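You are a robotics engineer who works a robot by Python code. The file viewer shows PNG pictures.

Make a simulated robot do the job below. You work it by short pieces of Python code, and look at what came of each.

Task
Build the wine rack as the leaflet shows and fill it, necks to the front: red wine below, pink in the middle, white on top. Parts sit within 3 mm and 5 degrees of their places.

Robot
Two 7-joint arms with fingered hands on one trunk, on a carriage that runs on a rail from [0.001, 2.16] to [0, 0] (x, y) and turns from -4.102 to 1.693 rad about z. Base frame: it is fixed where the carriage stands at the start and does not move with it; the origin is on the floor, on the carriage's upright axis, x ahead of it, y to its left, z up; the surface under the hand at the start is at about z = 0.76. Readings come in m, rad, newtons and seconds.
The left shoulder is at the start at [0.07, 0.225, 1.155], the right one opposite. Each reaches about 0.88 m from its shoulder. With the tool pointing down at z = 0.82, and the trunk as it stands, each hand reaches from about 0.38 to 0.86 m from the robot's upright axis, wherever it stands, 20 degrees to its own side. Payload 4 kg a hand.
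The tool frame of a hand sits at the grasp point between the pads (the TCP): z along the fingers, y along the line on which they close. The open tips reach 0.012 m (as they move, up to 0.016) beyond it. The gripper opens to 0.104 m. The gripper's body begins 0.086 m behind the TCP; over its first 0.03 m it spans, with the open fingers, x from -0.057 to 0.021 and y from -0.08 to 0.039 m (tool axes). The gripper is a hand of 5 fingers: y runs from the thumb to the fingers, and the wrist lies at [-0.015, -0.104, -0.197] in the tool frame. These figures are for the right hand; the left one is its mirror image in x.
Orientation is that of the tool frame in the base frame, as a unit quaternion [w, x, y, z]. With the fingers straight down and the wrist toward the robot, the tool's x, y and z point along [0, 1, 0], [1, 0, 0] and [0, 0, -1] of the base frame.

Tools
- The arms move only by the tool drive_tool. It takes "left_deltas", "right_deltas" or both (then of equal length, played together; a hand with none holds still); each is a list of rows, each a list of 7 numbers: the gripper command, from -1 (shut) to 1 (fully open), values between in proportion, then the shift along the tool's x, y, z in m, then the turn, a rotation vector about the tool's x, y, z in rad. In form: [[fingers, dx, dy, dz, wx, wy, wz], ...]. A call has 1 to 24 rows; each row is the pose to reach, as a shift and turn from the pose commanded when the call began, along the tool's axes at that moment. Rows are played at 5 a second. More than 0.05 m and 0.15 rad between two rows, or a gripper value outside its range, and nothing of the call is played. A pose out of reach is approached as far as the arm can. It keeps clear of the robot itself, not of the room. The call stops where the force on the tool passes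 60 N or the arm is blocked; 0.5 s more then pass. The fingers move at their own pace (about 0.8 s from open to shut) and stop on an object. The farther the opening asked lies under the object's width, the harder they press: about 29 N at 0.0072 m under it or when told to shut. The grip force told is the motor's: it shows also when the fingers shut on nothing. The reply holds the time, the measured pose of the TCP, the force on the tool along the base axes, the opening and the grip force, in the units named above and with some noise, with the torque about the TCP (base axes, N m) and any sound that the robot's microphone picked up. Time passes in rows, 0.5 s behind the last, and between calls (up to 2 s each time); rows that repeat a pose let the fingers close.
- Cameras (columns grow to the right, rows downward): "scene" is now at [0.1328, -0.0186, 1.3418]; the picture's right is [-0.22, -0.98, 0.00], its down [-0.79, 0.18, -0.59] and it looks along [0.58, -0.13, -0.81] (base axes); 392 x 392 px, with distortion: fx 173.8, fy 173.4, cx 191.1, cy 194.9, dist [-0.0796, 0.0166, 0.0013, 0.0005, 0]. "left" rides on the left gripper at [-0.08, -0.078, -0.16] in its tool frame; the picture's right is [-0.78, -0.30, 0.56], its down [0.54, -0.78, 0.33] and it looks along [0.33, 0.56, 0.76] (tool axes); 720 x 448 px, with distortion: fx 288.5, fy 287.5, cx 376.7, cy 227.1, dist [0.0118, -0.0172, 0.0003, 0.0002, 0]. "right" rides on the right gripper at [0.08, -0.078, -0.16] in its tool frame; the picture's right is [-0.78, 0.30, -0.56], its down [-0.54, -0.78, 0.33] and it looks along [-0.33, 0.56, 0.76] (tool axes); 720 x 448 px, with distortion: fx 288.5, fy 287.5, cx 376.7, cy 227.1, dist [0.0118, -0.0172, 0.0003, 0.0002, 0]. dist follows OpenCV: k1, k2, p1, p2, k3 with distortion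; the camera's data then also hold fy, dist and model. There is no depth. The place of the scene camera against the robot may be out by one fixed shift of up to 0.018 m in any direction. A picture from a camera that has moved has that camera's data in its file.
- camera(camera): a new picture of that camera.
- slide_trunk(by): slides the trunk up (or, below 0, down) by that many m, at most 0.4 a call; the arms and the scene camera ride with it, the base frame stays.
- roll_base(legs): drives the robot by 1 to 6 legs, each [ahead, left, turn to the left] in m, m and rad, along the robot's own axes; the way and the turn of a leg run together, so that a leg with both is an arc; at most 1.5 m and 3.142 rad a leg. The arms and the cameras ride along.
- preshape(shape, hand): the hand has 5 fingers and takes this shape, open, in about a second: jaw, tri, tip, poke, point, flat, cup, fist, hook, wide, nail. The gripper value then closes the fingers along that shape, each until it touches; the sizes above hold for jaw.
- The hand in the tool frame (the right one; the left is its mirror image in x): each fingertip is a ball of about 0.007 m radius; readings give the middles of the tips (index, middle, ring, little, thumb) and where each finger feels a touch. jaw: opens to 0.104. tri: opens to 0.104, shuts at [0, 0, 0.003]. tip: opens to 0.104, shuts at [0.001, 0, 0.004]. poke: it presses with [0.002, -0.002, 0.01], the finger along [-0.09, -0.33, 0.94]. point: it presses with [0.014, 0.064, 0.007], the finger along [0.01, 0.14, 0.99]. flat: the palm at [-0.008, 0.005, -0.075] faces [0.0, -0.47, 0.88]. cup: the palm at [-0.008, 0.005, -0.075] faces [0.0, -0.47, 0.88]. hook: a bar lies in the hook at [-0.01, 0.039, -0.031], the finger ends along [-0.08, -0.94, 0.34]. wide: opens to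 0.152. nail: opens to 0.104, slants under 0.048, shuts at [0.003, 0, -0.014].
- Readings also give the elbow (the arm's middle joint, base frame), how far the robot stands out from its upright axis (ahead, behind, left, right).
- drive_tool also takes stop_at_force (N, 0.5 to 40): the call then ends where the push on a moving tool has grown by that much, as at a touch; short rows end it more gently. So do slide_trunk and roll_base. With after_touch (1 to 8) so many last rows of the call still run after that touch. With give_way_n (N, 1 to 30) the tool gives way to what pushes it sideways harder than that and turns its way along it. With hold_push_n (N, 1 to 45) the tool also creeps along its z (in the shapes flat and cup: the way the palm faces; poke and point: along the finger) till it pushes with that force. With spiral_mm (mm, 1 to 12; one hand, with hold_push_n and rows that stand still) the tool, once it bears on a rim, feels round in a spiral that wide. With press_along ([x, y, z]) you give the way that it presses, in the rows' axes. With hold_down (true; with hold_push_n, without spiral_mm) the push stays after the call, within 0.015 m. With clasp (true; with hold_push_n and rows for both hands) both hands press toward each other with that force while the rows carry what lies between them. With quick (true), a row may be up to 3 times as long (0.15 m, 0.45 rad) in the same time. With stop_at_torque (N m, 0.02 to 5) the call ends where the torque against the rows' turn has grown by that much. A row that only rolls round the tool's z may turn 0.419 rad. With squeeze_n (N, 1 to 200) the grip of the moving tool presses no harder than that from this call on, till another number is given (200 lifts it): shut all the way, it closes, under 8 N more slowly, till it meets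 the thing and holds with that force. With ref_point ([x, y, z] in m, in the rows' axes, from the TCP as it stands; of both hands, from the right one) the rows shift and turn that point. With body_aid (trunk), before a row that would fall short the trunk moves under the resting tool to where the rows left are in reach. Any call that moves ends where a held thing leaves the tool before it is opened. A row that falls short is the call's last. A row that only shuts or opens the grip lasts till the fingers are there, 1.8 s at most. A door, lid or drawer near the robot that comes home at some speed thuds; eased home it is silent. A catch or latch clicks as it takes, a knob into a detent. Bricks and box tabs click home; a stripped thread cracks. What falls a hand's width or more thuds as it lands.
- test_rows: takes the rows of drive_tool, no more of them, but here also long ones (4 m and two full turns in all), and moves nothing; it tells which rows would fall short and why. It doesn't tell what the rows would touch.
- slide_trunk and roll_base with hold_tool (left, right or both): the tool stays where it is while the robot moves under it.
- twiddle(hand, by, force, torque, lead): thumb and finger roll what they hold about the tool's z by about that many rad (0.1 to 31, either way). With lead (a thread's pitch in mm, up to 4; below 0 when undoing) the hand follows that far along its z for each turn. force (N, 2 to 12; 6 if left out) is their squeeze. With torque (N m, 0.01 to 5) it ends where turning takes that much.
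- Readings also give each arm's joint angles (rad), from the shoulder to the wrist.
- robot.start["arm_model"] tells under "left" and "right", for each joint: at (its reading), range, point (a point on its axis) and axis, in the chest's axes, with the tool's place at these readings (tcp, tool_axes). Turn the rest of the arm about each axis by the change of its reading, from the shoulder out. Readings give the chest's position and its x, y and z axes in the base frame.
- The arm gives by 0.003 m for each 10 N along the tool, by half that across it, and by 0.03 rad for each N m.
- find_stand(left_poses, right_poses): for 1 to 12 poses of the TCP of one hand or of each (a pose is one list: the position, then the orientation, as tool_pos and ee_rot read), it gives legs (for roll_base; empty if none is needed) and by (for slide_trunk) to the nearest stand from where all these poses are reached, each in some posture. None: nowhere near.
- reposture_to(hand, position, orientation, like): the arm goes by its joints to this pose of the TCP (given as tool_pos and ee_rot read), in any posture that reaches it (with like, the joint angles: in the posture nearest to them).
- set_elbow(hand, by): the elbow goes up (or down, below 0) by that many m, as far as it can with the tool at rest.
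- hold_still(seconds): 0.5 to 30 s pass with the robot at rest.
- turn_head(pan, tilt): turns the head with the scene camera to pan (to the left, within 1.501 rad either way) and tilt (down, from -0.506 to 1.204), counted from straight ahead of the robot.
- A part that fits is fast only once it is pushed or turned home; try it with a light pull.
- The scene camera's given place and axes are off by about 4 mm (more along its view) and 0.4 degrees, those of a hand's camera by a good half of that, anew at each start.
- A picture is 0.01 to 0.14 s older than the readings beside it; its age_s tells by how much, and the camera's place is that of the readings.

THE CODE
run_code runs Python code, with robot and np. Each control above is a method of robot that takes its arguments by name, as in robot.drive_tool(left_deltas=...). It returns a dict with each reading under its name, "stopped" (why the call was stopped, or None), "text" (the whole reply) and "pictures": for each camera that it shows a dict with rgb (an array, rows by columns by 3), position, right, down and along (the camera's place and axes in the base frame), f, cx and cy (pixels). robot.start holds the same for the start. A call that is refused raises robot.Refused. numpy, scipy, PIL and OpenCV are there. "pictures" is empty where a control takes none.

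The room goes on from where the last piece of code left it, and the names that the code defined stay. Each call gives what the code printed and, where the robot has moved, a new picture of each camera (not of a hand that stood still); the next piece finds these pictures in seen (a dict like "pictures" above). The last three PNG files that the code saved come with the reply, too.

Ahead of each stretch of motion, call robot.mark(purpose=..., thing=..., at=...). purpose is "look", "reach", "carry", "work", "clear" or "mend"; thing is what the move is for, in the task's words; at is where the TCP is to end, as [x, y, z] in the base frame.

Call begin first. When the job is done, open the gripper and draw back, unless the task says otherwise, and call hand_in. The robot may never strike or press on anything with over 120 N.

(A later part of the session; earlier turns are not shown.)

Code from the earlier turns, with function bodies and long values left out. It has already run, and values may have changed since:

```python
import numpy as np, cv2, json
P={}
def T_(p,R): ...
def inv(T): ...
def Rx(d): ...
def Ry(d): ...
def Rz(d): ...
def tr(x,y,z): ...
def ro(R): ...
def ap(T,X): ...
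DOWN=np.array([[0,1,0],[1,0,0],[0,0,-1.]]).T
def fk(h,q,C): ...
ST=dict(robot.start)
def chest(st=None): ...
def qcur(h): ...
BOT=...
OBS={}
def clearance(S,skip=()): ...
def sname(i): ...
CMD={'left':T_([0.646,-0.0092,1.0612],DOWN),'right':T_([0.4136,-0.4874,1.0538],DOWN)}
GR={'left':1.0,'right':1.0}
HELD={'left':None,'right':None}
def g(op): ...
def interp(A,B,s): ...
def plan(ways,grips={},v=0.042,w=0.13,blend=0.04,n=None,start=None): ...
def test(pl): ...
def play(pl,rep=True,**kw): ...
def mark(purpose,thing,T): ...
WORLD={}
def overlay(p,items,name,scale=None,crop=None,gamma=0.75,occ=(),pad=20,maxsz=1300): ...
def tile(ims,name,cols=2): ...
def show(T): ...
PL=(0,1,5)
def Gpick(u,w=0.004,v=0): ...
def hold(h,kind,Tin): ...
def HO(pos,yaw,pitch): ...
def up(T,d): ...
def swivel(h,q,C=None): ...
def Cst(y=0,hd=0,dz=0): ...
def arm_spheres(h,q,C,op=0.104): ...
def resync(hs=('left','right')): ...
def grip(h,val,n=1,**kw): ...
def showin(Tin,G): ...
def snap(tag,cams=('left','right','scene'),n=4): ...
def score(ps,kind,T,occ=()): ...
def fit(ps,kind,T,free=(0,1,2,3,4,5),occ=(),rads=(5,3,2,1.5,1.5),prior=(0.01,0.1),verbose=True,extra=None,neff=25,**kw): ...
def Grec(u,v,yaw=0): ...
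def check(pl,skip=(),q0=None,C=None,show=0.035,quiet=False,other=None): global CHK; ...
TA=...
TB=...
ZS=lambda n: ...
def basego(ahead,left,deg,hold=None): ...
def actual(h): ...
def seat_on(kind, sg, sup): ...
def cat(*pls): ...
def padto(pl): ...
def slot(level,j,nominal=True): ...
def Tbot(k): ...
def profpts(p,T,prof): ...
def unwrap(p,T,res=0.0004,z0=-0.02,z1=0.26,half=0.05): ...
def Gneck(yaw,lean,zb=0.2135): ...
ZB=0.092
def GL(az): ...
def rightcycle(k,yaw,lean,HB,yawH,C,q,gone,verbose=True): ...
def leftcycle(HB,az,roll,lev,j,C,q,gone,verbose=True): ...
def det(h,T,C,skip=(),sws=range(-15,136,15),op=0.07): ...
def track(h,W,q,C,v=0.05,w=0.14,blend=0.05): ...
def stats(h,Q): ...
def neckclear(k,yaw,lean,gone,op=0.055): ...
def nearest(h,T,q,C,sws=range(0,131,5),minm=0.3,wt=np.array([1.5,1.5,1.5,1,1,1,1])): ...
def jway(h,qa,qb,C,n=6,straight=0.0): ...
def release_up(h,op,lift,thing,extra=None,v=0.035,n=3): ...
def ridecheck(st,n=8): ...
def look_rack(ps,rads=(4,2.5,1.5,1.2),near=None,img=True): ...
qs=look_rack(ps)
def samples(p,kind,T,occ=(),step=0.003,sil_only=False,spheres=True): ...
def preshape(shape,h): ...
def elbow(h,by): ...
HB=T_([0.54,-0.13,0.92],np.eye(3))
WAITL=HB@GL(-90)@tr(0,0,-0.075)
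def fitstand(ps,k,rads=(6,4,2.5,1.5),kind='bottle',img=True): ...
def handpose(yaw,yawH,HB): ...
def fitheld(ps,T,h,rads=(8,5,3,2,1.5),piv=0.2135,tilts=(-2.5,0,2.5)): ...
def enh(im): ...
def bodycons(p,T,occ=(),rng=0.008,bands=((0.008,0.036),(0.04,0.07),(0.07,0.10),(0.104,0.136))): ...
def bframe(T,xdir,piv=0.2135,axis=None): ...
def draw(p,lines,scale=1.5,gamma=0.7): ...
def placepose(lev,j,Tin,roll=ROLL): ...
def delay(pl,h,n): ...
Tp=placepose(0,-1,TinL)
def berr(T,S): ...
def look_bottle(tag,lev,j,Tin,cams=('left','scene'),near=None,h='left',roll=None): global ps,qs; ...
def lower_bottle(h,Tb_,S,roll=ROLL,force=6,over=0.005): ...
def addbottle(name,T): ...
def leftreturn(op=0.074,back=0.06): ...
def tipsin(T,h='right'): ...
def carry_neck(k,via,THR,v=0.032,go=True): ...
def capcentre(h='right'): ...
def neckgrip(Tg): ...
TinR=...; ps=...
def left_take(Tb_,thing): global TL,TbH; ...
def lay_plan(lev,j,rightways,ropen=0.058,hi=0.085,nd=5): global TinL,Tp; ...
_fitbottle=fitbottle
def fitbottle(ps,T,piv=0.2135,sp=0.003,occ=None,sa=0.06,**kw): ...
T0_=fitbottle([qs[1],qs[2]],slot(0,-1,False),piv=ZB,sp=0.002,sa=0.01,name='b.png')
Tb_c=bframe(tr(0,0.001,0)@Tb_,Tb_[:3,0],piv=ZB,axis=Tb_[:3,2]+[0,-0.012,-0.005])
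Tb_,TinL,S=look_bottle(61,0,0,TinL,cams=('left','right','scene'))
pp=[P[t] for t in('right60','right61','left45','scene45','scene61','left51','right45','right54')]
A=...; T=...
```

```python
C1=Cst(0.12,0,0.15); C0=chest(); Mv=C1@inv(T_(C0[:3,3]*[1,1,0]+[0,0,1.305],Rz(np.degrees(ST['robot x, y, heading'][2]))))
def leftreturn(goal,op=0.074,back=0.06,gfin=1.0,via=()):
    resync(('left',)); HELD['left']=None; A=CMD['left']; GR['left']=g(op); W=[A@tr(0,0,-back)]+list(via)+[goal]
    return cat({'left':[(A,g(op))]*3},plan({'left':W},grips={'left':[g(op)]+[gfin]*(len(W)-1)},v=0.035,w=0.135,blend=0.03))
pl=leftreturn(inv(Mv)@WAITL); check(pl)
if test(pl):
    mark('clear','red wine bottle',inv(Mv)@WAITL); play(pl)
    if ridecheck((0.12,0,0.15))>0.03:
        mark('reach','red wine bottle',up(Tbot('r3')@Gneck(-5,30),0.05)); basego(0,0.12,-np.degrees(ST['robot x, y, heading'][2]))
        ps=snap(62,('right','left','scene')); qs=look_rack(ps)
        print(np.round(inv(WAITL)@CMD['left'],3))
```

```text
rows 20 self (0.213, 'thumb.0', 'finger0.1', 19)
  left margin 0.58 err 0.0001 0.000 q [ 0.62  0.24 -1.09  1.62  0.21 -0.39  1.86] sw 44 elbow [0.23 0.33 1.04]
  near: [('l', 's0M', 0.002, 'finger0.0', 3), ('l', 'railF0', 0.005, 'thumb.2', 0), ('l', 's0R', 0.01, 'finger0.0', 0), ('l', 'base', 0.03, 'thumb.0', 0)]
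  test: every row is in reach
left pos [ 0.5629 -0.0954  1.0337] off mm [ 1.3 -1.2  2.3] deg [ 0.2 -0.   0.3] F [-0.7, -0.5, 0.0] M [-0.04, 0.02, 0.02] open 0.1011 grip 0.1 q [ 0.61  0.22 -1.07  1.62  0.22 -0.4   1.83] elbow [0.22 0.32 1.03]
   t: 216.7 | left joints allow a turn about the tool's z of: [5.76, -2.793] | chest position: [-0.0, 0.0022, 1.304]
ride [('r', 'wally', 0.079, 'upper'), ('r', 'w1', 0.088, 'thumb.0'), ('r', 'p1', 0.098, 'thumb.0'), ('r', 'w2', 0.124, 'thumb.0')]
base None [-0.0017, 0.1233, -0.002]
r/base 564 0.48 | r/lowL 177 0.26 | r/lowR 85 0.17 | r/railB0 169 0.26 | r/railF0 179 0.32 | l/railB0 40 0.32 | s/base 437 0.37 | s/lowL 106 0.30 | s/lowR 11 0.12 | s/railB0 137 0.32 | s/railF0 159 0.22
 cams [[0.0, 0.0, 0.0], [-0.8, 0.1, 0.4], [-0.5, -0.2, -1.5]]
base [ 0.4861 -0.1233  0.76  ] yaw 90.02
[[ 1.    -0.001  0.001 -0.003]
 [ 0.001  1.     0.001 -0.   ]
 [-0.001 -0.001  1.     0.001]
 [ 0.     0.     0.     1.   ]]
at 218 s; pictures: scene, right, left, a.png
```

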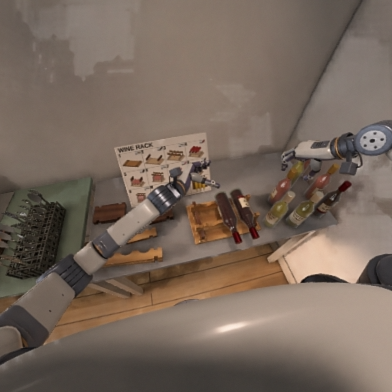

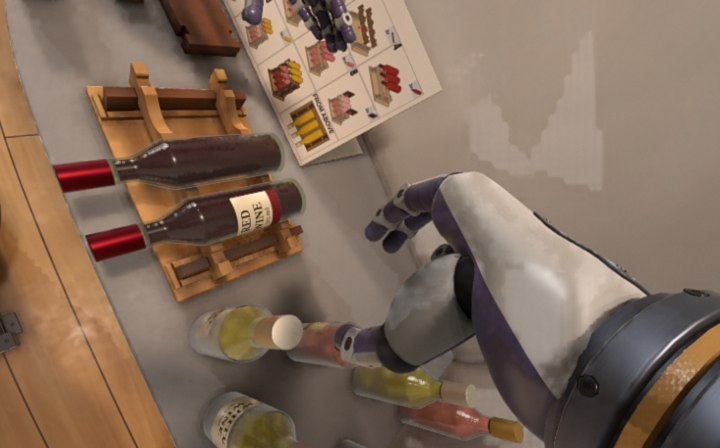

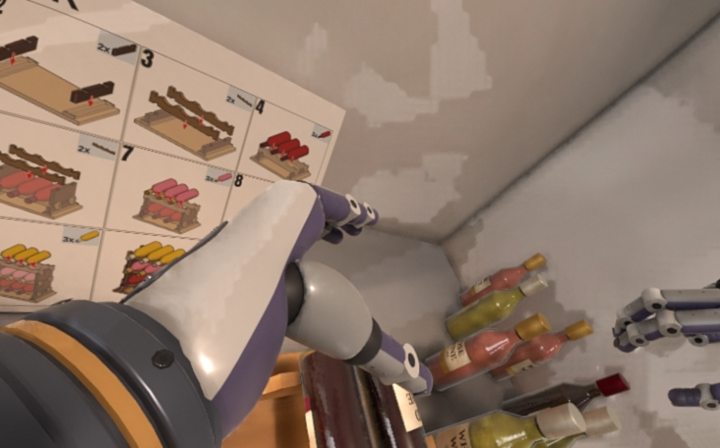

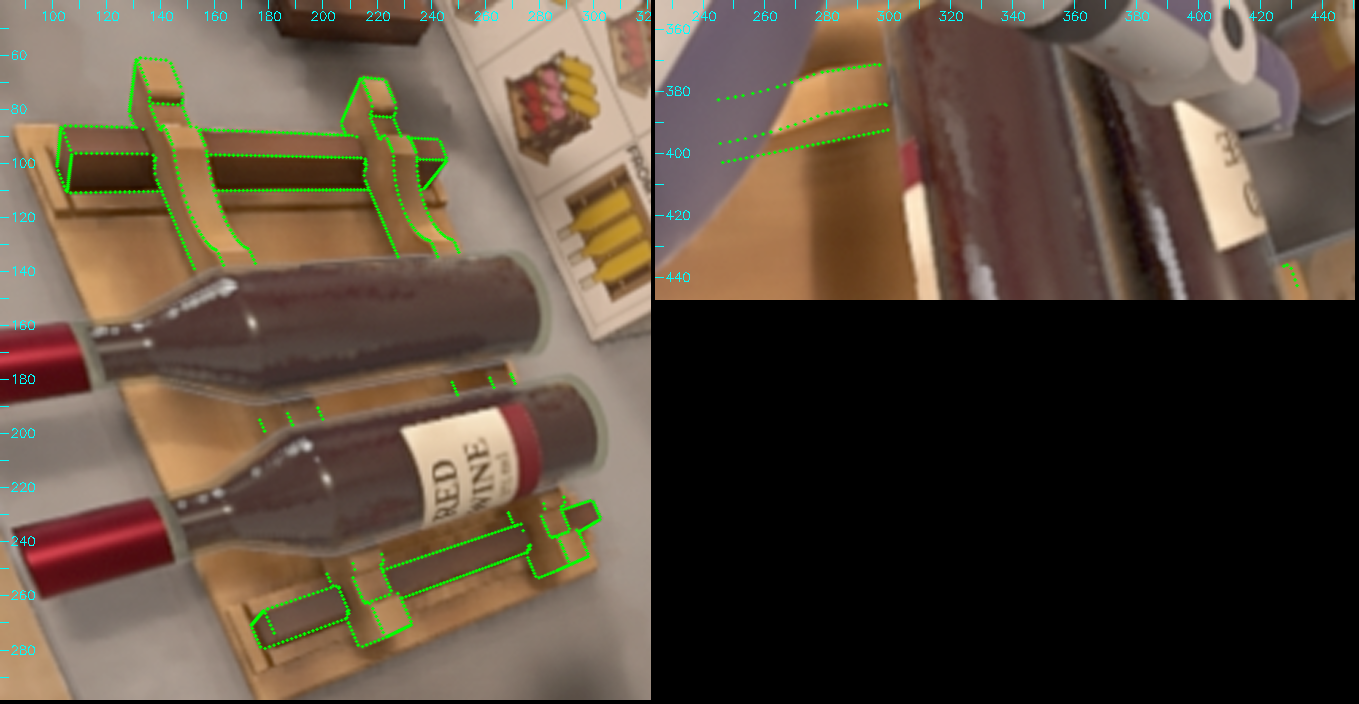

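```python
def shiftbottles(d):
    for k in list(OBS):
        if OBS[k][0]=='bottle' and k in BOT: OBS[k]=('bottle',tr(*d)@OBS[k][1])
def reslot():
    for k in list(OBS):
        if k[0]=='s' and OBS[k][0]=='bottle': addbottle(k,slot(int(k[1]),{'R':-1,'M':0,'L':1}[k[2]],False))
shiftbottles((-0.001,0.003,0)); reslot()
G=Gneck(-5,30); PRE=up(Tbot('r3')@G,0.045); resync(); A=CMD['right']
pl=plan({'right':[up(PRE,0.045),PRE]},v=0.035,blend=0.04); check(pl)
def fitcap(tag,k):
    pr=snap(tag,('right','left','scene'))
    T=fit(pr[:1],'cap',Tbot(k),free=(0,1),rads=(10,6,4,2.5,1.5),prior=(0.008,0.1)); print(k,show(T),'score',round(score(pr[:1],'cap',T),2))
    overlay(pr[0],[('bottle',T)],'b.png',maxsz=700); OBS[k]=('bottle',T); return T
if test(pl):
    mark('reach','red wine bottle',PRE); play(pl); Tr=fitcap(63,'r3')
```

```text
rows 12 self (0.22, 'thumb.0', 'finger0.1', 0)
  right margin 0.47 err 0.0001 0.000 q [ 1.02  1.78 -1.46  1.62  0.91 -0.52  0.29] sw 113 elbow [ 0.03 -0.44  1.33]
  near: [('r', 'r3', 0.021, 'finger0.0', 11)]
  test: every row is in reach
right pos [ 0.4033 -0.606   1.0208] off mm [-1.7 -0.3 -0.3] deg [-0.   0.2  0.2] F [0.2, 0.6, 0.6] M [0.01, -0.02, 0.01] open 0.0583 grip 0.1 q [ 0.98  1.78 -1.43  1.62  0.91 -0.51  0.29] elbow [ 0.03 -0.44  1.34]
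   t: 221.2 | right joints allow a turn about the tool's z of: [2.967, 0.0] | chest position: [0.0007, 0.1213, 1.3034]
 fit cap n [100] med 0.26 moved [2.  0.3] sd [0.07 0.13]
r3 [ 0.4069 -0.6069  0.76  ] yaw 90.00 score 0.79
at 221 s; pictures: scene, right, b.png
```

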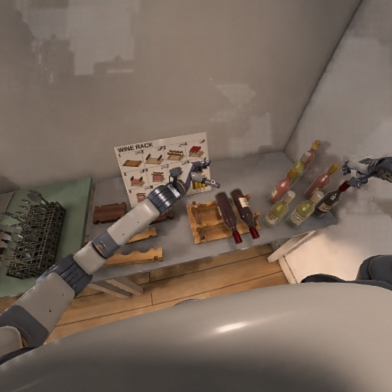

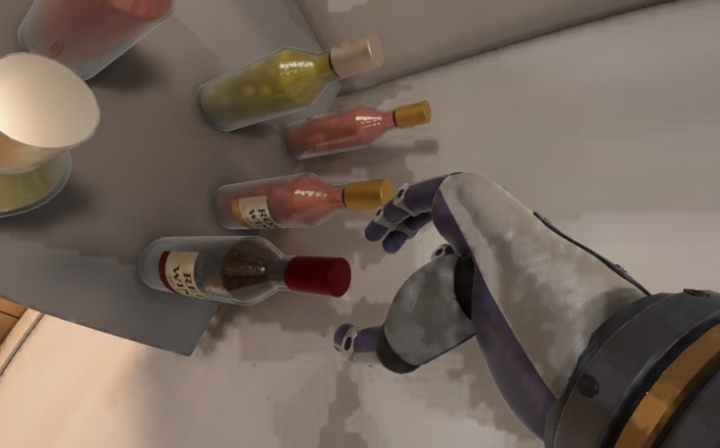

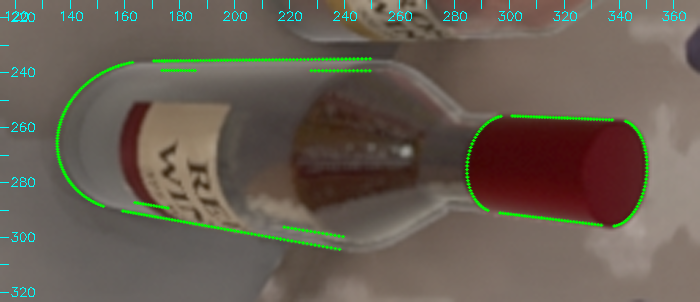

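```python
def neck_pick(k,G,thing):
    global TinR
    Tg=Tbot(k)@G; resync(('right',)); pl=plan({'right':Tg},v=0.013); mark('reach',thing,Tg)
    if not play(pl,rep=False): return False
    lat=Tg[:3,0]*[1,1,0]; lat/=np.linalg.norm(lat)
    for it in range(2):
        A=interp(actual('right'),actual('right'),0.5); e=A[:3,3]-Tg[:3,3]; el=e@lat; ey=e@Tg[:3,1]; print('off lateral %.1f along pinch %.1f z %.1f'%(el*1e3,ey*1e3,e[2]*1e3))
        if abs(el)<0.0027 and abs(ey)<0.004 and abs(e[2])<0.006: break
        CMD['right']=A; play({'right':[(tr(*(-0.75*e))@A,GR['right'])]},rep=False)
    CMD['right']=actual('right')
    if not neckgrip(Tg): return False
    TinR=inv(actual('right'))@Tbot(k); OBS.pop(k); hold('right','bottle',TinR); resync(('right',)); return True
if neck_pick('r3',G,'red wine bottle'):
    A=CMD['right']; THR=handpose(-5,50,HB)
    if carry_neck('red wine bottle',[up(A,0.275),T_([0.52,-0.25,A[2,3]+0.262],interp(A,THR,0.8)[:3,:3]),THR][:2],THR,v=0.034):
        ps=snap(64,('right','left','scene')); Tb_=fitbottle(ps,ps[0]['tool']['right']@TinR)
```

```text
off lateral -0.3 along pinch 0.3 z 0.3
right pos [ 0.4073 -0.6062  0.9781] off mm [ 0.1 -0.5  1.7] deg [-0. -0.  0.] F [-0.4, -1.2, 0.7] M [-0.02, -0.01, -0.04] open 0.0207 grip 25.5 q [ 0.96  1.71 -1.52  1.57  0.75 -0.44  0.46] elbow [ 0.04 -0.44  1.32]
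   t: 225.1 | left_mean force: [0.08, 0.03, -0.13] | right_mean force: [-0.17, 0.2, 0.17] | right_touch: [[0.0073, 0.0132, 0.0043], [-0.0074, 0.0131, 0.0029], -, -, [0.0002, -0.0129, 0.0034]] | right joints allow a turn about the tool's z of: [2.967, 0.0] | chest position: [0.0005, 0.1213, 1.3034]
cap off the pinch centre mm [ 0.8 -0.4] R 18.5
grip ok True
rows 26 self (0.046, 'finger0.0', 'held', 25)
  right margin 0.33 err 0.0002 0.000 q [ 1.03  1.09 -0.9   2.18  0.96 -1.23 -0.05] sw 73 elbow [ 0.22 -0.4   1.23]
  near: [('r', 'table', -0.009, 'held', 0), ('r', 's0M', 0.023, 'held', 25), ('r', 'p1', 0.031, 'held', 15)]
  test: every row is in reach
right pos [ 0.5406 -0.1292  1.1362] off mm [ 1.5  0.4 -0.5] deg [-0.1  0.   0.2] F [0.7, -0.8, -7.2] M [0.07, 0.01, 0.01] open 0.0178 grip 27.9 q [ 1.07  1.11 -0.95  2.18  0.96 -1.2  -0.04] elbow [ 0.22 -0.4   1.24]
   t: 231.5 | right_touch: [[0.006, 0.0127, 0.0046], [-0.0082, 0.0134, 0.0028], -, -, [-0.0008, -0.0137, 0.0027]] | right joints allow a turn about the tool's z of: [1.396, -3.491] | chest position: [0.0013, 0.121, 1.3072]
 fit cap n [50, 59, 49] med 0.44 moved [ 0.3  0.4 -0.   0.1 -0.1] sd [0.52 0.87 0.05 0.24 0.14]
 body [(22, 4.0, -1.8), (55, 4.9, -0.9), (85, 5.4, 0.7), (120, 6.4, 1.0), (60, 2.5, 3.0), (85, 3.1, -2.6), (120, 5.4, 0.3)]
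 pivot moved mm [ 0.2 -0.8 -0.2] axis [-0.007  0.022  1.   ] was [-0.     0.001  1.   ]
at 231 s; pictures: scene, right, a.png
```

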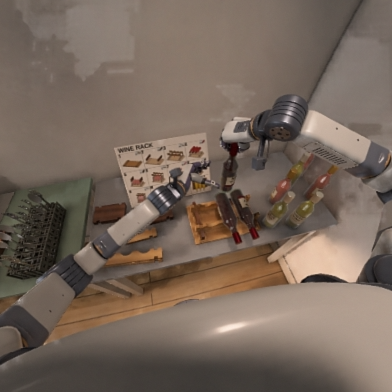

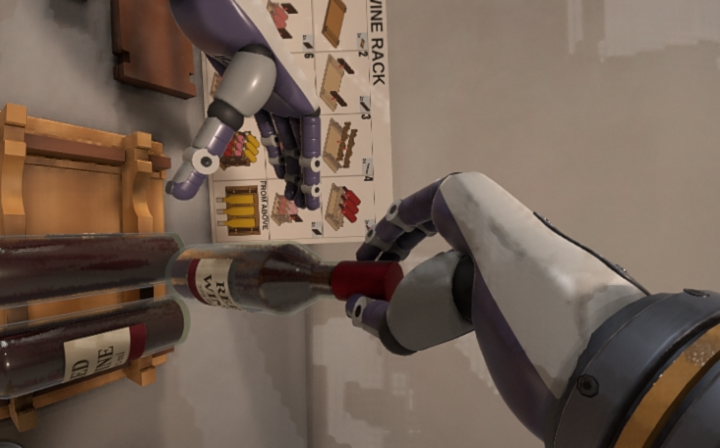

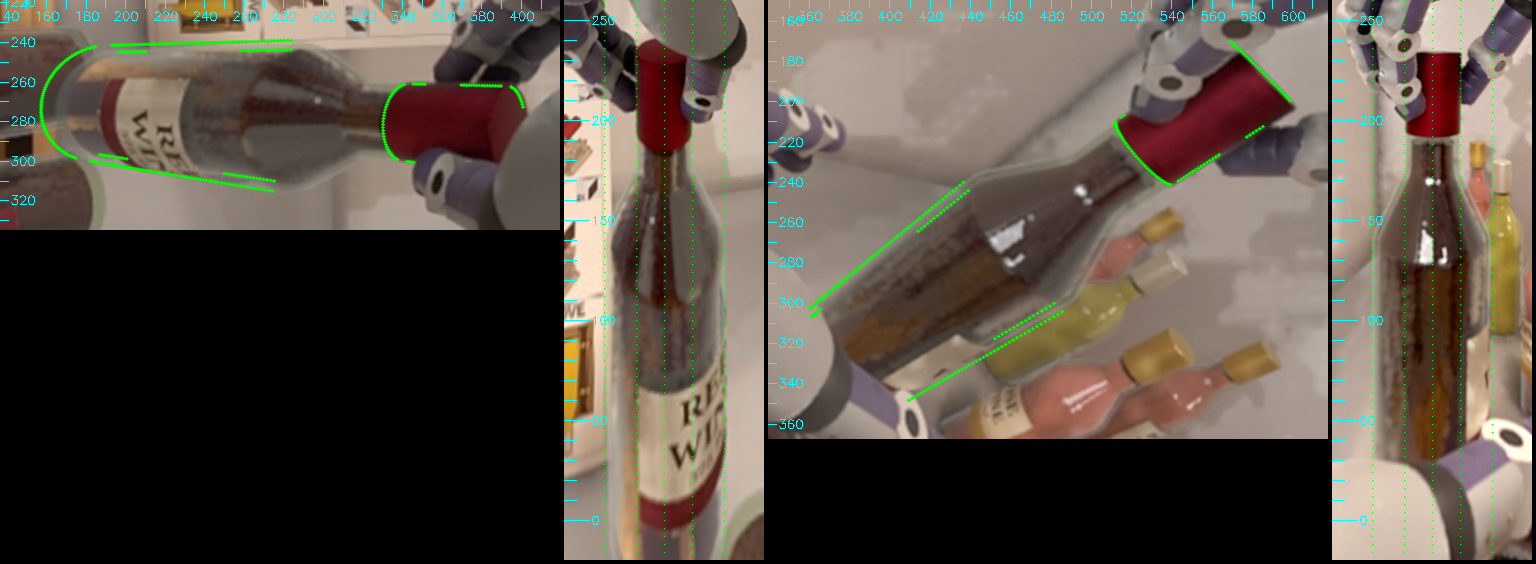

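```python
if left_take(Tb_,'red wine bottle'):
    VIEWR=T_([0.51,-0.29,1.13],Rz(45)@Rx(-10)@DOWN)
    pl=lay_plan(0,1,[tr(0,-0.07,0.045)@actual('right'),VIEWR])
    if test(pl) and min(v[0] for v in CHK['worst'].values())>0.005:
        mark('carry','red wine bottle',Tp); play(pl)
        Tb_,TinL,S=look_bottle(65,0,1,TinL,cams=('left','right','scene'))
```

```text
rows 6 self (0.016, 'thumb.1', 'held', 5)
  left margin 0.40 err 0.0001 0.000 q [ 0.58  0.   -1.05  1.38  0.1  -0.33  1.82] sw 33 elbow [0.27 0.33 1.03]
  near: []
  test: every row is in reach
off [-0.6 -0.7  0.1] None
left pos [ 0.5413 -0.1368  1.0114] off mm [-0.9  0.7 -0. ] deg [ 0.4 -0.5 -0.2] F [-3.3, 0.0, 0.3] M [0.08, -0.3, 0.03] open 0.0546 grip 28.6 q [ 0.57 -0.   -1.04  1.39  0.12 -0.33  1.78] elbow [0.26 0.32 1.03]
   t: 236.7 | left_mean force: [-0.09, -0.11, -0.13] | left_touch: [[-0.005, 0.0311, 0.0048], [0.0106, 0.0316, 0.0046], [0.0271, 0.032, 0.0004], -, [0.0006, -0.0278, 0.0022]] | right_mean force: [0.19, 0.08, -6.56] | right_touch: [[0.0058, 0.0127, 0.0042], [-0.0065, 0.0131, 0.0028], -, -, [-0.0015, -0.0138, 0.0031]] | left joints allow a turn about the tool's z of: [1.571, -1.396] | chest position: [0.0015, 0.1213, 1.3072]
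left ok True
rows 23 self (0.011, 'held', 'thumb.0', 3)
  left margin 0.40 err 0.0001 0.000 q [ 0.6   0.27 -1.29  1.32 -0.54  0.34  0.97] sw 54 elbow [0.27 0.42 1.04]
  right margin 0.34 err 0.0000 0.000 q [ 0.98  1.47 -0.88  1.85  1.69 -1.04 -0.52] sw 84 elbow [ 0.12 -0.44  1.29]
  near: [('l', 'railB0', 0.009, 'held', 22), ('l', 'railF0', 0.01, 'held', 22), ('l', 's0M', 0.014, 'held', 8), ('l', 'lowL', 0.034, 'thumb.0', 22)]
  test: every row is in reach
left pos [ 0.4661 -0.0517  0.8762] off mm [-0.8  1.7 -1.4] deg [-0.2  0.5 -0. ] F [0.2, -0.5, -1.0] M [0.02, 0.04, -0.06] open 0.0532 grip 28.9 q [ 0.61  0.27 -1.3   1.32 -0.52  0.34  0.96] elbow [0.26 0.42 1.03]
right pos [ 0.5086 -0.2898  1.1309] off mm [-1.4  0.2  0.9] deg [ 0.1 -0.1 -0.3] F [-0.3, -0.1, 0.5] M [-0.01, -0.01, 0.01] open 0.0582 grip 0.1 q [ 0.96  1.47 -0.84  1.86  1.69 -1.04 -0.51] elbow [ 0.11 -0.44  1.29]
   t: 243.1 | left_touch: [[-0.006, 0.0312, 0.005], [0.011, 0.0306, 0.0036], [0.0271, 0.0291, 0.001], -, [-0.0004, -0.0285, 0.0013]] | left joints allow a turn about the tool's z of: [4.363, -1.571] | right joints allow a turn about the tool's z of: [1.92, -2.793] | chest position: [0.0011, 0.1203, 1.3054]
l/base 158 0.66 | l/lowL 27 0.22 | l/lowR 6 0.93 | l/railB0 70 0.31 | l/railF0 25 0.41 | r/base 280 0.32 | r/lowR 98 0.19 | r/railB0 86 0.34 | r/railF0 92 0.20 | s/base 302 0.35 | s/lowL 50 0.32 | s/lowR 18 0.14 | s/railB0 43 0.22 | s/railF0 114 0.34
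 cams [[0.0, 0.0, 0.0], [1.5, 0.0, 0.4], [-0.6, -0.5, -0.9]]
base [ 0.4873 -0.1247  0.76  ] yaw 90.22
 cap scores [0.57, 0.55, 0.46, 0.45, 0.44, 0.43, 0.43, 0.42]
 fit cap n [49, 46, 100] med 0.27 moved [-0.1 -0.   0.  -0.   0. ] sd [0.59 0.56 0.05 0.16 0.16]
 body [(94, 6.0, -0.2), (120, 6.1, -0.2), (21, 4.9, 0.1), (124, 5.8, 0.7)]
 pivot moved mm [-0.7 -4.8 -2.6] axis [-0.996 -0.001  0.087] was [-0.997 -0.041  0.065]
bottle - slot at back rail [-1.8 -2.7 13.9] front rail [-1.4 -2.7 22.6]
 in hand moved [5.2 1.5 0.7] [-3.3 -3.   0.1]
at 243 s; pictures: scene, right, left, a.png
```

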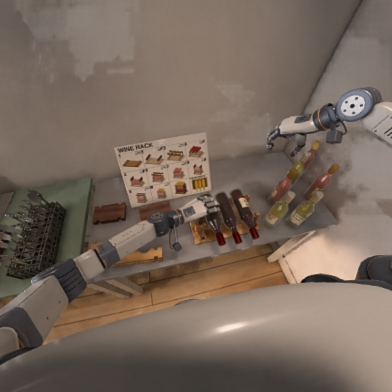

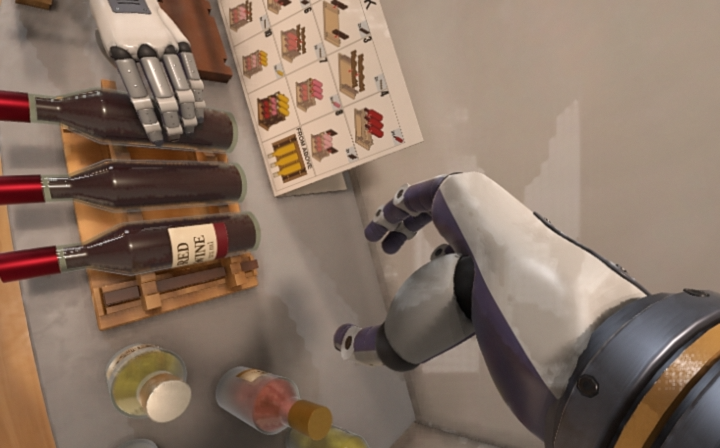

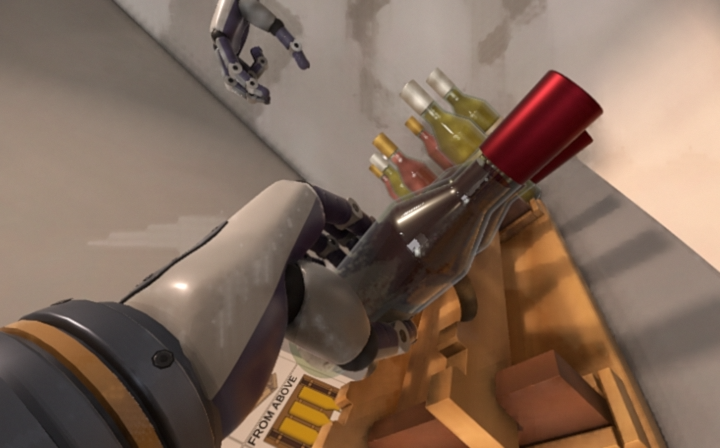

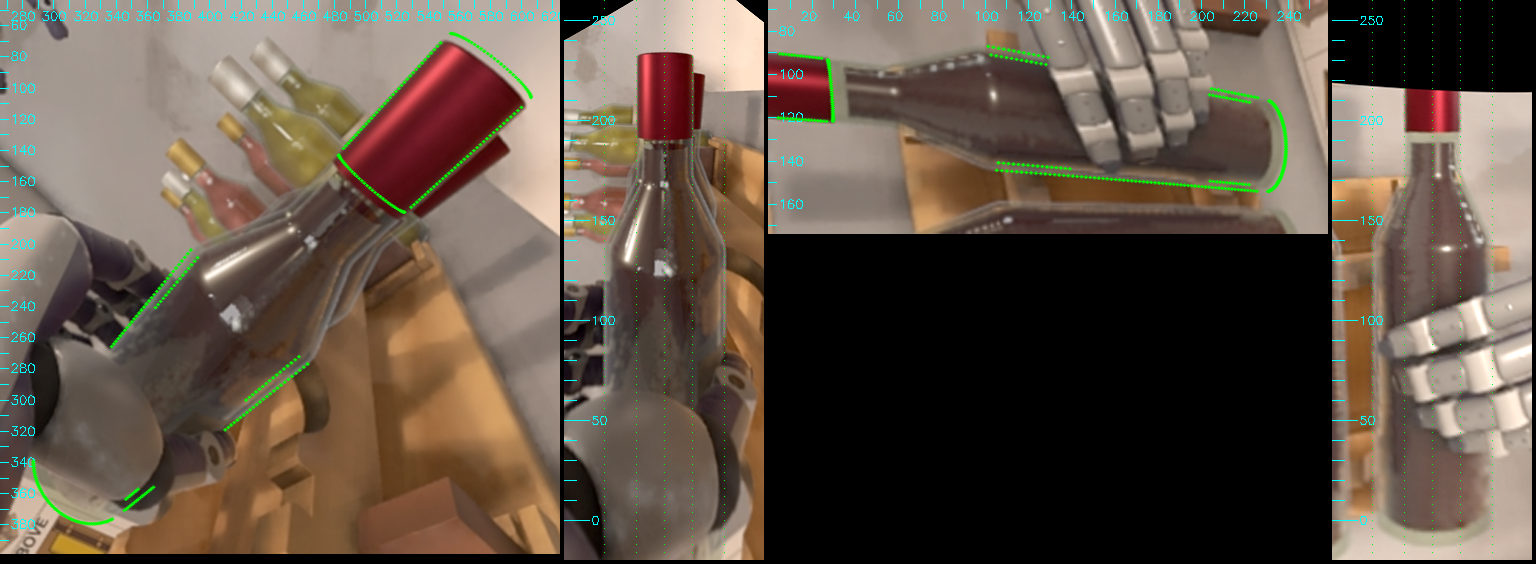

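```python
Tb_c=bframe(tr(0.001,0.0005,0.001)@Tb_,Tb_[:3,0],piv=ZB,axis=Tb_[:3,2]+[0,0,-0.012]); TinL=inv(ps[0]['tool']['left'])@Tb_c
T3=lower_bottle('left',Tb_c,S)
Tb_,TinL,S=look_bottle(66,0,1,TinL,cams=('left','right','scene'))
```

```text
stopped: False | down mm 21.5 of 20.9 dF [-1.3 -2.1  1.2]
left pos [ 0.4681 -0.0493  0.855 ] off mm [0.6 1.2 3.5] deg [-0.2  0.2 -0.2] F [-1.1, -2.6, 0.2] M [0.03, 0.01, 0.01] open 0.055 grip 29.2 q [ 0.52  0.23 -1.2   1.24 -0.59  0.43  0.86] elbow [0.25 0.41 1.02]
   t: 245.8 | left_touch: [[-0.0041, 0.0303, 0.0042], [0.0103, 0.0309, 0.0038], [0.0272, 0.0305, 0.0007], -, [0.0004, -0.0263, 0.0026]] | left joints allow a turn about the tool's z of: [4.189, -1.222] | chest position: [0.0003, 0.1207, 1.3058]
l/base 237 0.44 | l/lowL 74 0.41 | l/railB0 34 0.61 | l/railF0 100 0.41 | r/base 266 0.23 | r/lowR 110 0.22 | r/railB0 76 0.25 | r/railF0 88 0.23 | s/base 283 0.33 | s/lowL 39 0.36 | s/lowR 18 0.18 | s/railB0 46 0.25 | s/railF0 127 0.28
 cams [[0.0, 0.0, 0.0], [1.2, 0.2, -0.0], [-0.5, -0.4, -1.4]]
base [ 0.4867 -0.1258  0.76  ] yaw 90.10
 cap scores [0.63, 0.63, 0.63, 0.59, 0.59, 0.53, 0.52, 0.52]
 fit cap n [69, 54, 99] med 0.15 moved [-0.3 -0.  -0.  -0.   0.1] sd [0.61 0.52 0.03 0.14 0.17]
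 body [(132, 6.3, -0.4), (22, 4.9, 0.2), (126, 4.7, 2.7)]
 pivot moved mm [ 0.  -1.3 -0.8] axis [-1.     0.02   0.006] was [-1.     0.009 -0.001]
bottle - slot at back rail [ 0.1 -1.2 -1.2] front rail [ 0.1  0.6 -0.6]
 in hand moved [ 1.5  0.3 -0. ] [ 0.7 -0.9 -0. ]
at 246 s; pictures: scene, left, a.png
```

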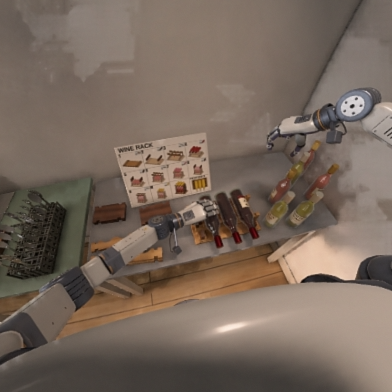

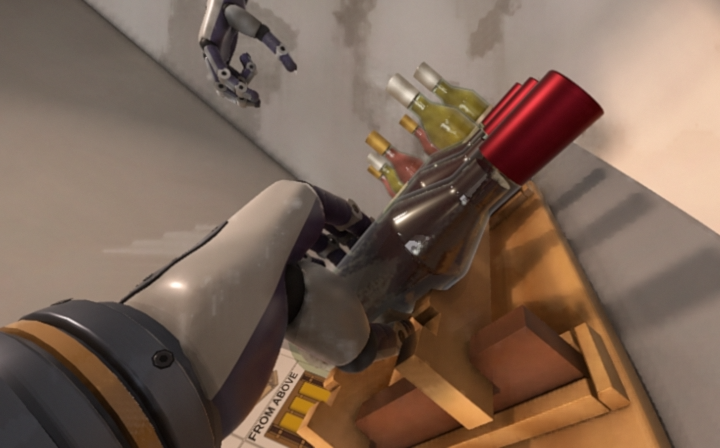

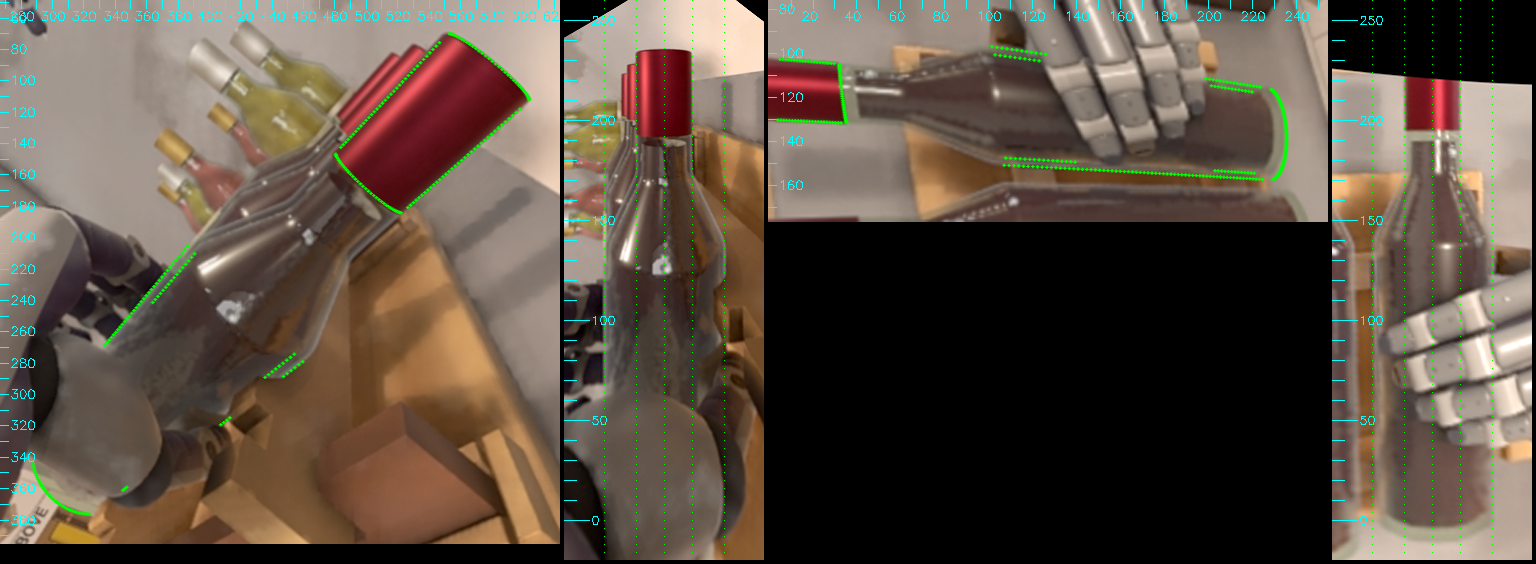

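```python
addbottle('s0L',slot(0,1,False)); reslot()
print(show(TA),TA[2,3],show(TB),TB[2,3]); print(np.round(Grec(0.027,0.028,0),3))
gpt=Gpick(-0.022,0.0048,0); grt=Grec(0.027,0.028,0)
C=chest(); HT=HO((0.53,0.07,0.99),-3,66)
def tallseat(sg,lev): return seat_on('tall',sg,('rail',WORLD['railB%d'%lev][1],WORLD['railF%d'%lev][1]))
print(np.round(tallseat(1,0),4)); print(np.round(tallseat(-1,0),4))
A=CMD['left']; PREL=up(TA@gpt,0.035)
Q,e=track('left',[A,A@tr(0,0,-0.06),up(PREL,0.06),PREL,TA@gpt],qcur('left'),C); print('pick',Q[-1].round(1),round(swivel('left',Q[-1])),np.round(stats('left',Q),2),e)
Q2,e=track('left',[TA@gpt,up(TA@gpt,0.1),HT@gpt],Q[-1],C); print('hand',Q2[-1].round(1),round(swivel('left',Q2[-1])),np.round(stats('left',Q2),2),e)
TR=HT@grt; Q3,e=track('right',[CMD['right'],TR@tr(0,0,-0.075),TR],qcur('right'),C); print('take',Q3[-1].round(1),round(swivel('right',Q3[-1])),np.round(stats('right',Q3),2),e)
a=arm_spheres('left',Q2[-1],C,0.09); b=arm_spheres('right',Q3[-1],C,0.036); d=np.linalg.norm(a[:,None,:3]-b[None,:,:3],axis=2)-a[:,None,3]-b[None,:,3]; i,jj=np.unravel_index(d.argmin(),d.shape); print('arms',round(d.min(),3),sname(i),sname(jj))
for sg in(-1,1):
    Tp=tallseat(sg,0)@grt; Q4,e=track('right',[TR,up(Tp,0.11),Tp],Q3[-1],C); print('place',sg,Q4[-1].round(1),round(swivel('right',Q4[-1])),np.round(stats('right',Q4),2),e)
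    cl=clearance(arm_spheres('right',Q4[-1],C,0.034)); print([(k,round(v[0],3),sname(v[1])) for k,v in sorted(cl.items(),key=lambda kv:kv[1][0])[:4]])
```

```text
[0.5749 0.1801 0.7795] yaw 4.25 0.7795000000000001 [0.6252 0.4012 0.7795] yaw -2.11 0.7795000000000001
[[-1.     0.     0.     0.027]
 [ 0.     0.    -1.     0.028]
 [ 0.    -1.     0.     0.   ]
 [ 0.     0.     0.     1.   ]]
[[ 1.      0.     -0.0028  0.4868]
 [-0.0028  0.     -1.     -0.0063]
 [ 0.      1.      0.      0.8701]
 [ 0.      0.      0.      1.    ]]
[[ 1.      0.     -0.0028  0.4862]
 [-0.0028  0.     -1.     -0.2463]
 [ 0.      1.      0.      0.8704]
 [ 0.      0.      0.      1.    ]]
pick [ 0.8  0.4 -1.4  1.4  0.2 -1.1  1.4] 69 [0.63 0.16 5.65] 2.287777221905921e-05
hand [ 0.7  0.3 -1.7  1.7 -1.1 -1.6  1.8] 64 [0.44 0.18 3.92] 2.9886864262399787e-05
take [ 1.1  0.4 -1.2  1.6  1.  -1.7  1.1] 66 [0.27 0.26 5.33] 8.363041517845218e-05
arms 0.023 finger0.2 thumb.2
place -1 [ 0.8  1.  -0.9  1.2  1.9 -1.3 -1.6] 80 [0.32 0.23 6.42] 3.301063581921072e-05
[('s0R', 0.006, 'finger0.0'), ('railB0', 0.045, 'finger1.0'), ('w1', 0.047, 'cam'), ('p1', 0.063, 'wrist')]
place 1 [ 0.8  0.7 -1.1  1.5  1.6 -1.1 -1. ] 70 [0.32 0.19 4.51] 3.848263677088365e-05
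[('s0L', 0.008, 'thumb.0'), ('railB0', 0.045, 'finger1.0'), ('s0M', 0.066, 'thumb.0'), ('lowL', 0.075, 'finger0.0')]
at 246 s; pictures: none, as the robot has not moved
```

```python
grt=Grec(0.027,0.030,0); WAITR=HT@grt@tr(0,0,-0.075)
pll=leftreturn(PREL,via=[up(PREL,0.07)]); resync(('right',))
plr=plan({'right':WAITR},grips={'right':g(0.04)},n=12); plr=delay(plr,'right',len(pll['left'])-len(plr['right']))
pl=padto({**pll,**plr}); check(pl)
if test(pl) and CHK['self_'][0]>0.03:
    mark('reach','tall side',PREL); play(pl)
    ps=snap(67,('left','right','scene'))
    Tf=fit(ps,'talltop',TA,free=PL,rads=(6,4,2.5,1.5,1.2),prior=(0.006,0.05)); print(show(Tf))
    tile([overlay(p,[('talltop',Tf)],None,maxsz=750) for p in ps[:2]],'a.png')
```

```text
rows 21 self (0.106, 'cam', 'thumb.0', 19)
  left margin 0.63 err 0.0000 0.000 q [ 0.83  0.45 -1.41  1.5   0.27 -1.15  1.36] sw 70 elbow [0.31 0.47 1.1 ]
  right margin 0.24 err 0.0000 0.000 q [ 1.26  0.4  -1.1   1.53  1.05 -1.77  1.01] sw 65 elbow [ 0.38 -0.22  1.22]
  near: [('l', 's0L', 0.004, 'finger0.0', 3), ('l', 'lowL', 0.004, 'thumb.0', 0), ('l', 'railF0', 0.007, 'thumb.2', 0), ('l', 's0M', 0.011, 'finger0.0', 0), ('l', 'TA', 0.024, 'finger1.0', 20), ('l', 'base', 0.033, 'thumb.0', 0), ('l', 'leaf', 0.033, 'finger0.0', 20)]
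  test: every row is in reach
left pos [0.5714 0.202  0.8185] off mm [-1.8 -0.1 -0.8] deg [ 0.2 -0.3  0.2] F [0.5, -0.4, 0.6] M [0.03, -0.03, 0.0] open 0.1001 grip 0.1 q [ 0.78  0.44 -1.34  1.51  0.23 -1.17  1.31] elbow [0.3  0.47 1.08]
right pos [0.5711 0.0395 1.0857] off mm [-0.1 -1.3 -0.2] deg [-0.3 -0.2  0.2] F [-0.2, 1.0, -0.2] M [0.02, 0.02, 0.0] open 0.0406 grip 0.0 q [ 1.28  0.41 -1.13  1.54  1.08 -1.76  1.02] elbow [ 0.38 -0.23  1.22]
   t: 252.5 | left joints allow a turn about the tool's z of: [0.873, -2.094] | right joints allow a turn about the tool's z of: [1.745, -2.094] | chest position: [0.0008, 0.122, 1.304]
 fit talltop n [119, 92, 74] med 0.37 moved [ 0.3 -0.4  0.5] sd [0.07 0.08 0.08]
[0.5745 0.1798 0.7795] yaw 4.77
at 253 s; pictures: scene, right, left, a.png
```

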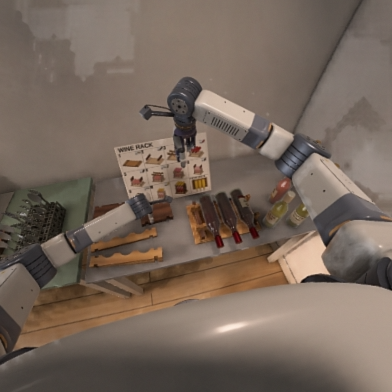

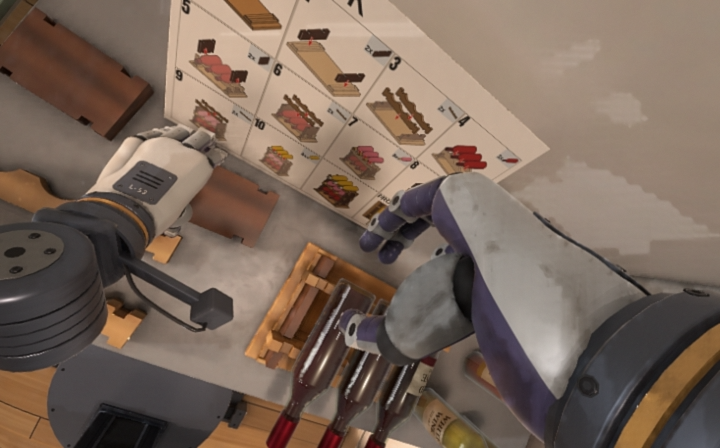

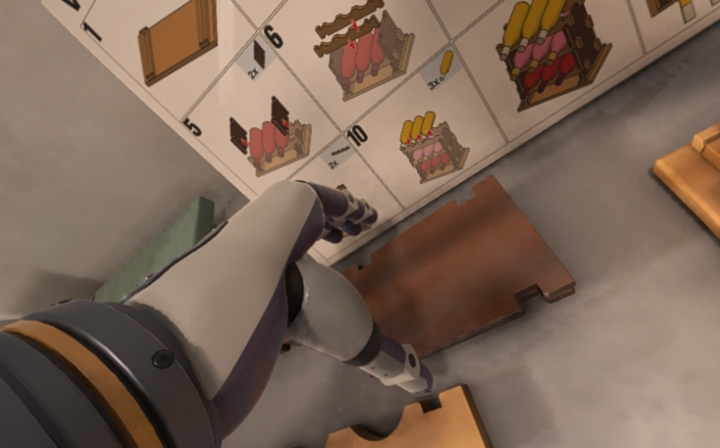

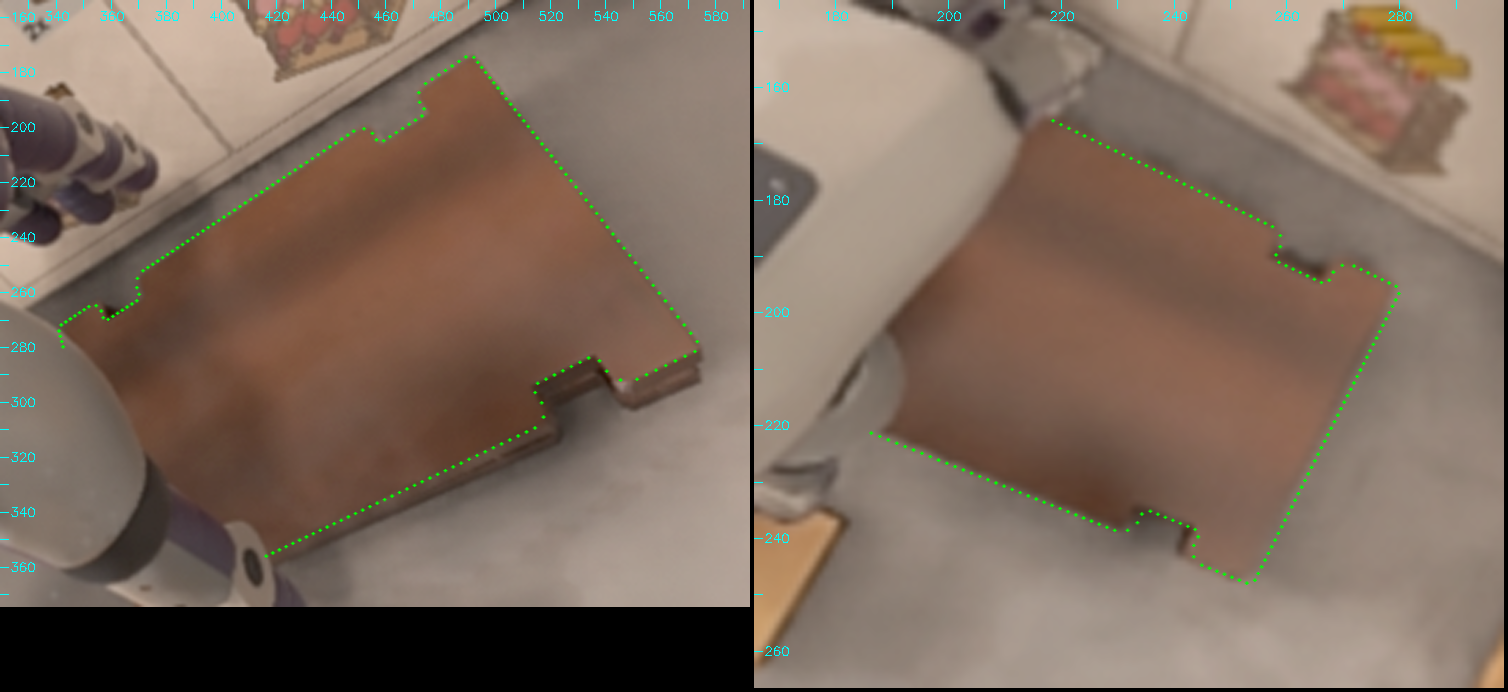

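```python
TA=Tf
def pick_tall(Tf,w=0.0048,squeeze=16):
    tp=np.array(ST['left_fingertips']); yf=tp[:3,1].min(); yt=tp[4,1]; print('tips',tp[:,1].round(4),tp[:,2].round(4))
    G=Gpick(-0.022,w,0); Tg=Tf@G@tr(0,-(yf+yt)/2,0); resync(('left',))
    pl=plan({'left':[up(Tg,0.018),Tg]},v=0.009,blend=0.005); mark('reach','tall side',Tg)
    if not play(pl,rep=False,stop_at_force=4): return False
    A=actual('left'); o=(inv(Tf@G)@A)[:3,3]; print('off',(o*1e3).round(1),ST['left_touch'])
    if o[2]>0.0035 or o[2]<-0.004: print('height off'); return False
    CMD['left']=A; grip('left',-1,n=2,squeeze_n=squeeze); print(ST['left_fingertips']); tc=ST['left_touch'] or [None]*5
    return ST['left_grip_force']>0.6*squeeze and all(tc[i] is not None for i in(0,1,4))
ok=pick_tall(TA); print(ok)
ps=snap(68,('left','right','scene'))
Tf=fit(ps[:2],'talltop',TA,free=PL,rads=(6,4,2.5,1.5,1.2),prior=(0.006,0.05)); print(show(Tf))
TinL=inv(ps[0]['tool']['left'])@Tf; showin(TinL,gpt)
tile([overlay(p,[('talltop',Tf)],None,maxsz=750) for p in ps[:2]],'a.png')
```

```text
tips [ 0.0583  0.059   0.0599  0.0567 -0.0592] [ 0.0025  0.0041 -0.0004 -0.0187  0.0028]
off [0.  1.  0.1] None
left pos [0.5731 0.203  0.7849] off mm [-0.5  1.2  0.7] deg [ 0.1 -0.  -0.1] F [-0.3, 0.6, -0.4] M [0.04, 0.03, 0.0] open 0.0906 grip 15.9 q [ 0.76  0.41 -1.36  1.4   0.21 -1.09  1.34] elbow [0.29 0.46 1.08]
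   t: 255.8 | left_mean force: [-0.05, -0.24, 0.17] | left_touch: [[-0.0062, 0.046, 0.0011], [0.0106, 0.0463, 0.0036], -, -, [0.0006, -0.0444, -0.0039]] | right_mean force: [0.03, -0.19, -0.17] | left joints allow a turn about the tool's z of: [0.873, -1.745] | chest position: [0.0005, 0.1219, 1.304]
[[-0.0065, 0.0514, 0.0038], [0.0113, 0.0514, 0.004], [0.0284, 0.0474, 0.0001], [0.042, 0.0471, -0.0145], [0.0005, -0.05, 0.0036]]
True
 fit talltop n [116, 92] med 0.58 moved [-0.2 -0.6 -0.1] sd [0.06 0.08 0.07]
[0.5739 0.1799 0.7795] yaw 4.71
in hand: part moved (u,v,w) mm [-0.3 -1.  -0.1] deg [ 0.1 -0.1 -0.1]
at 256 s; pictures: scene, left, a.png
```

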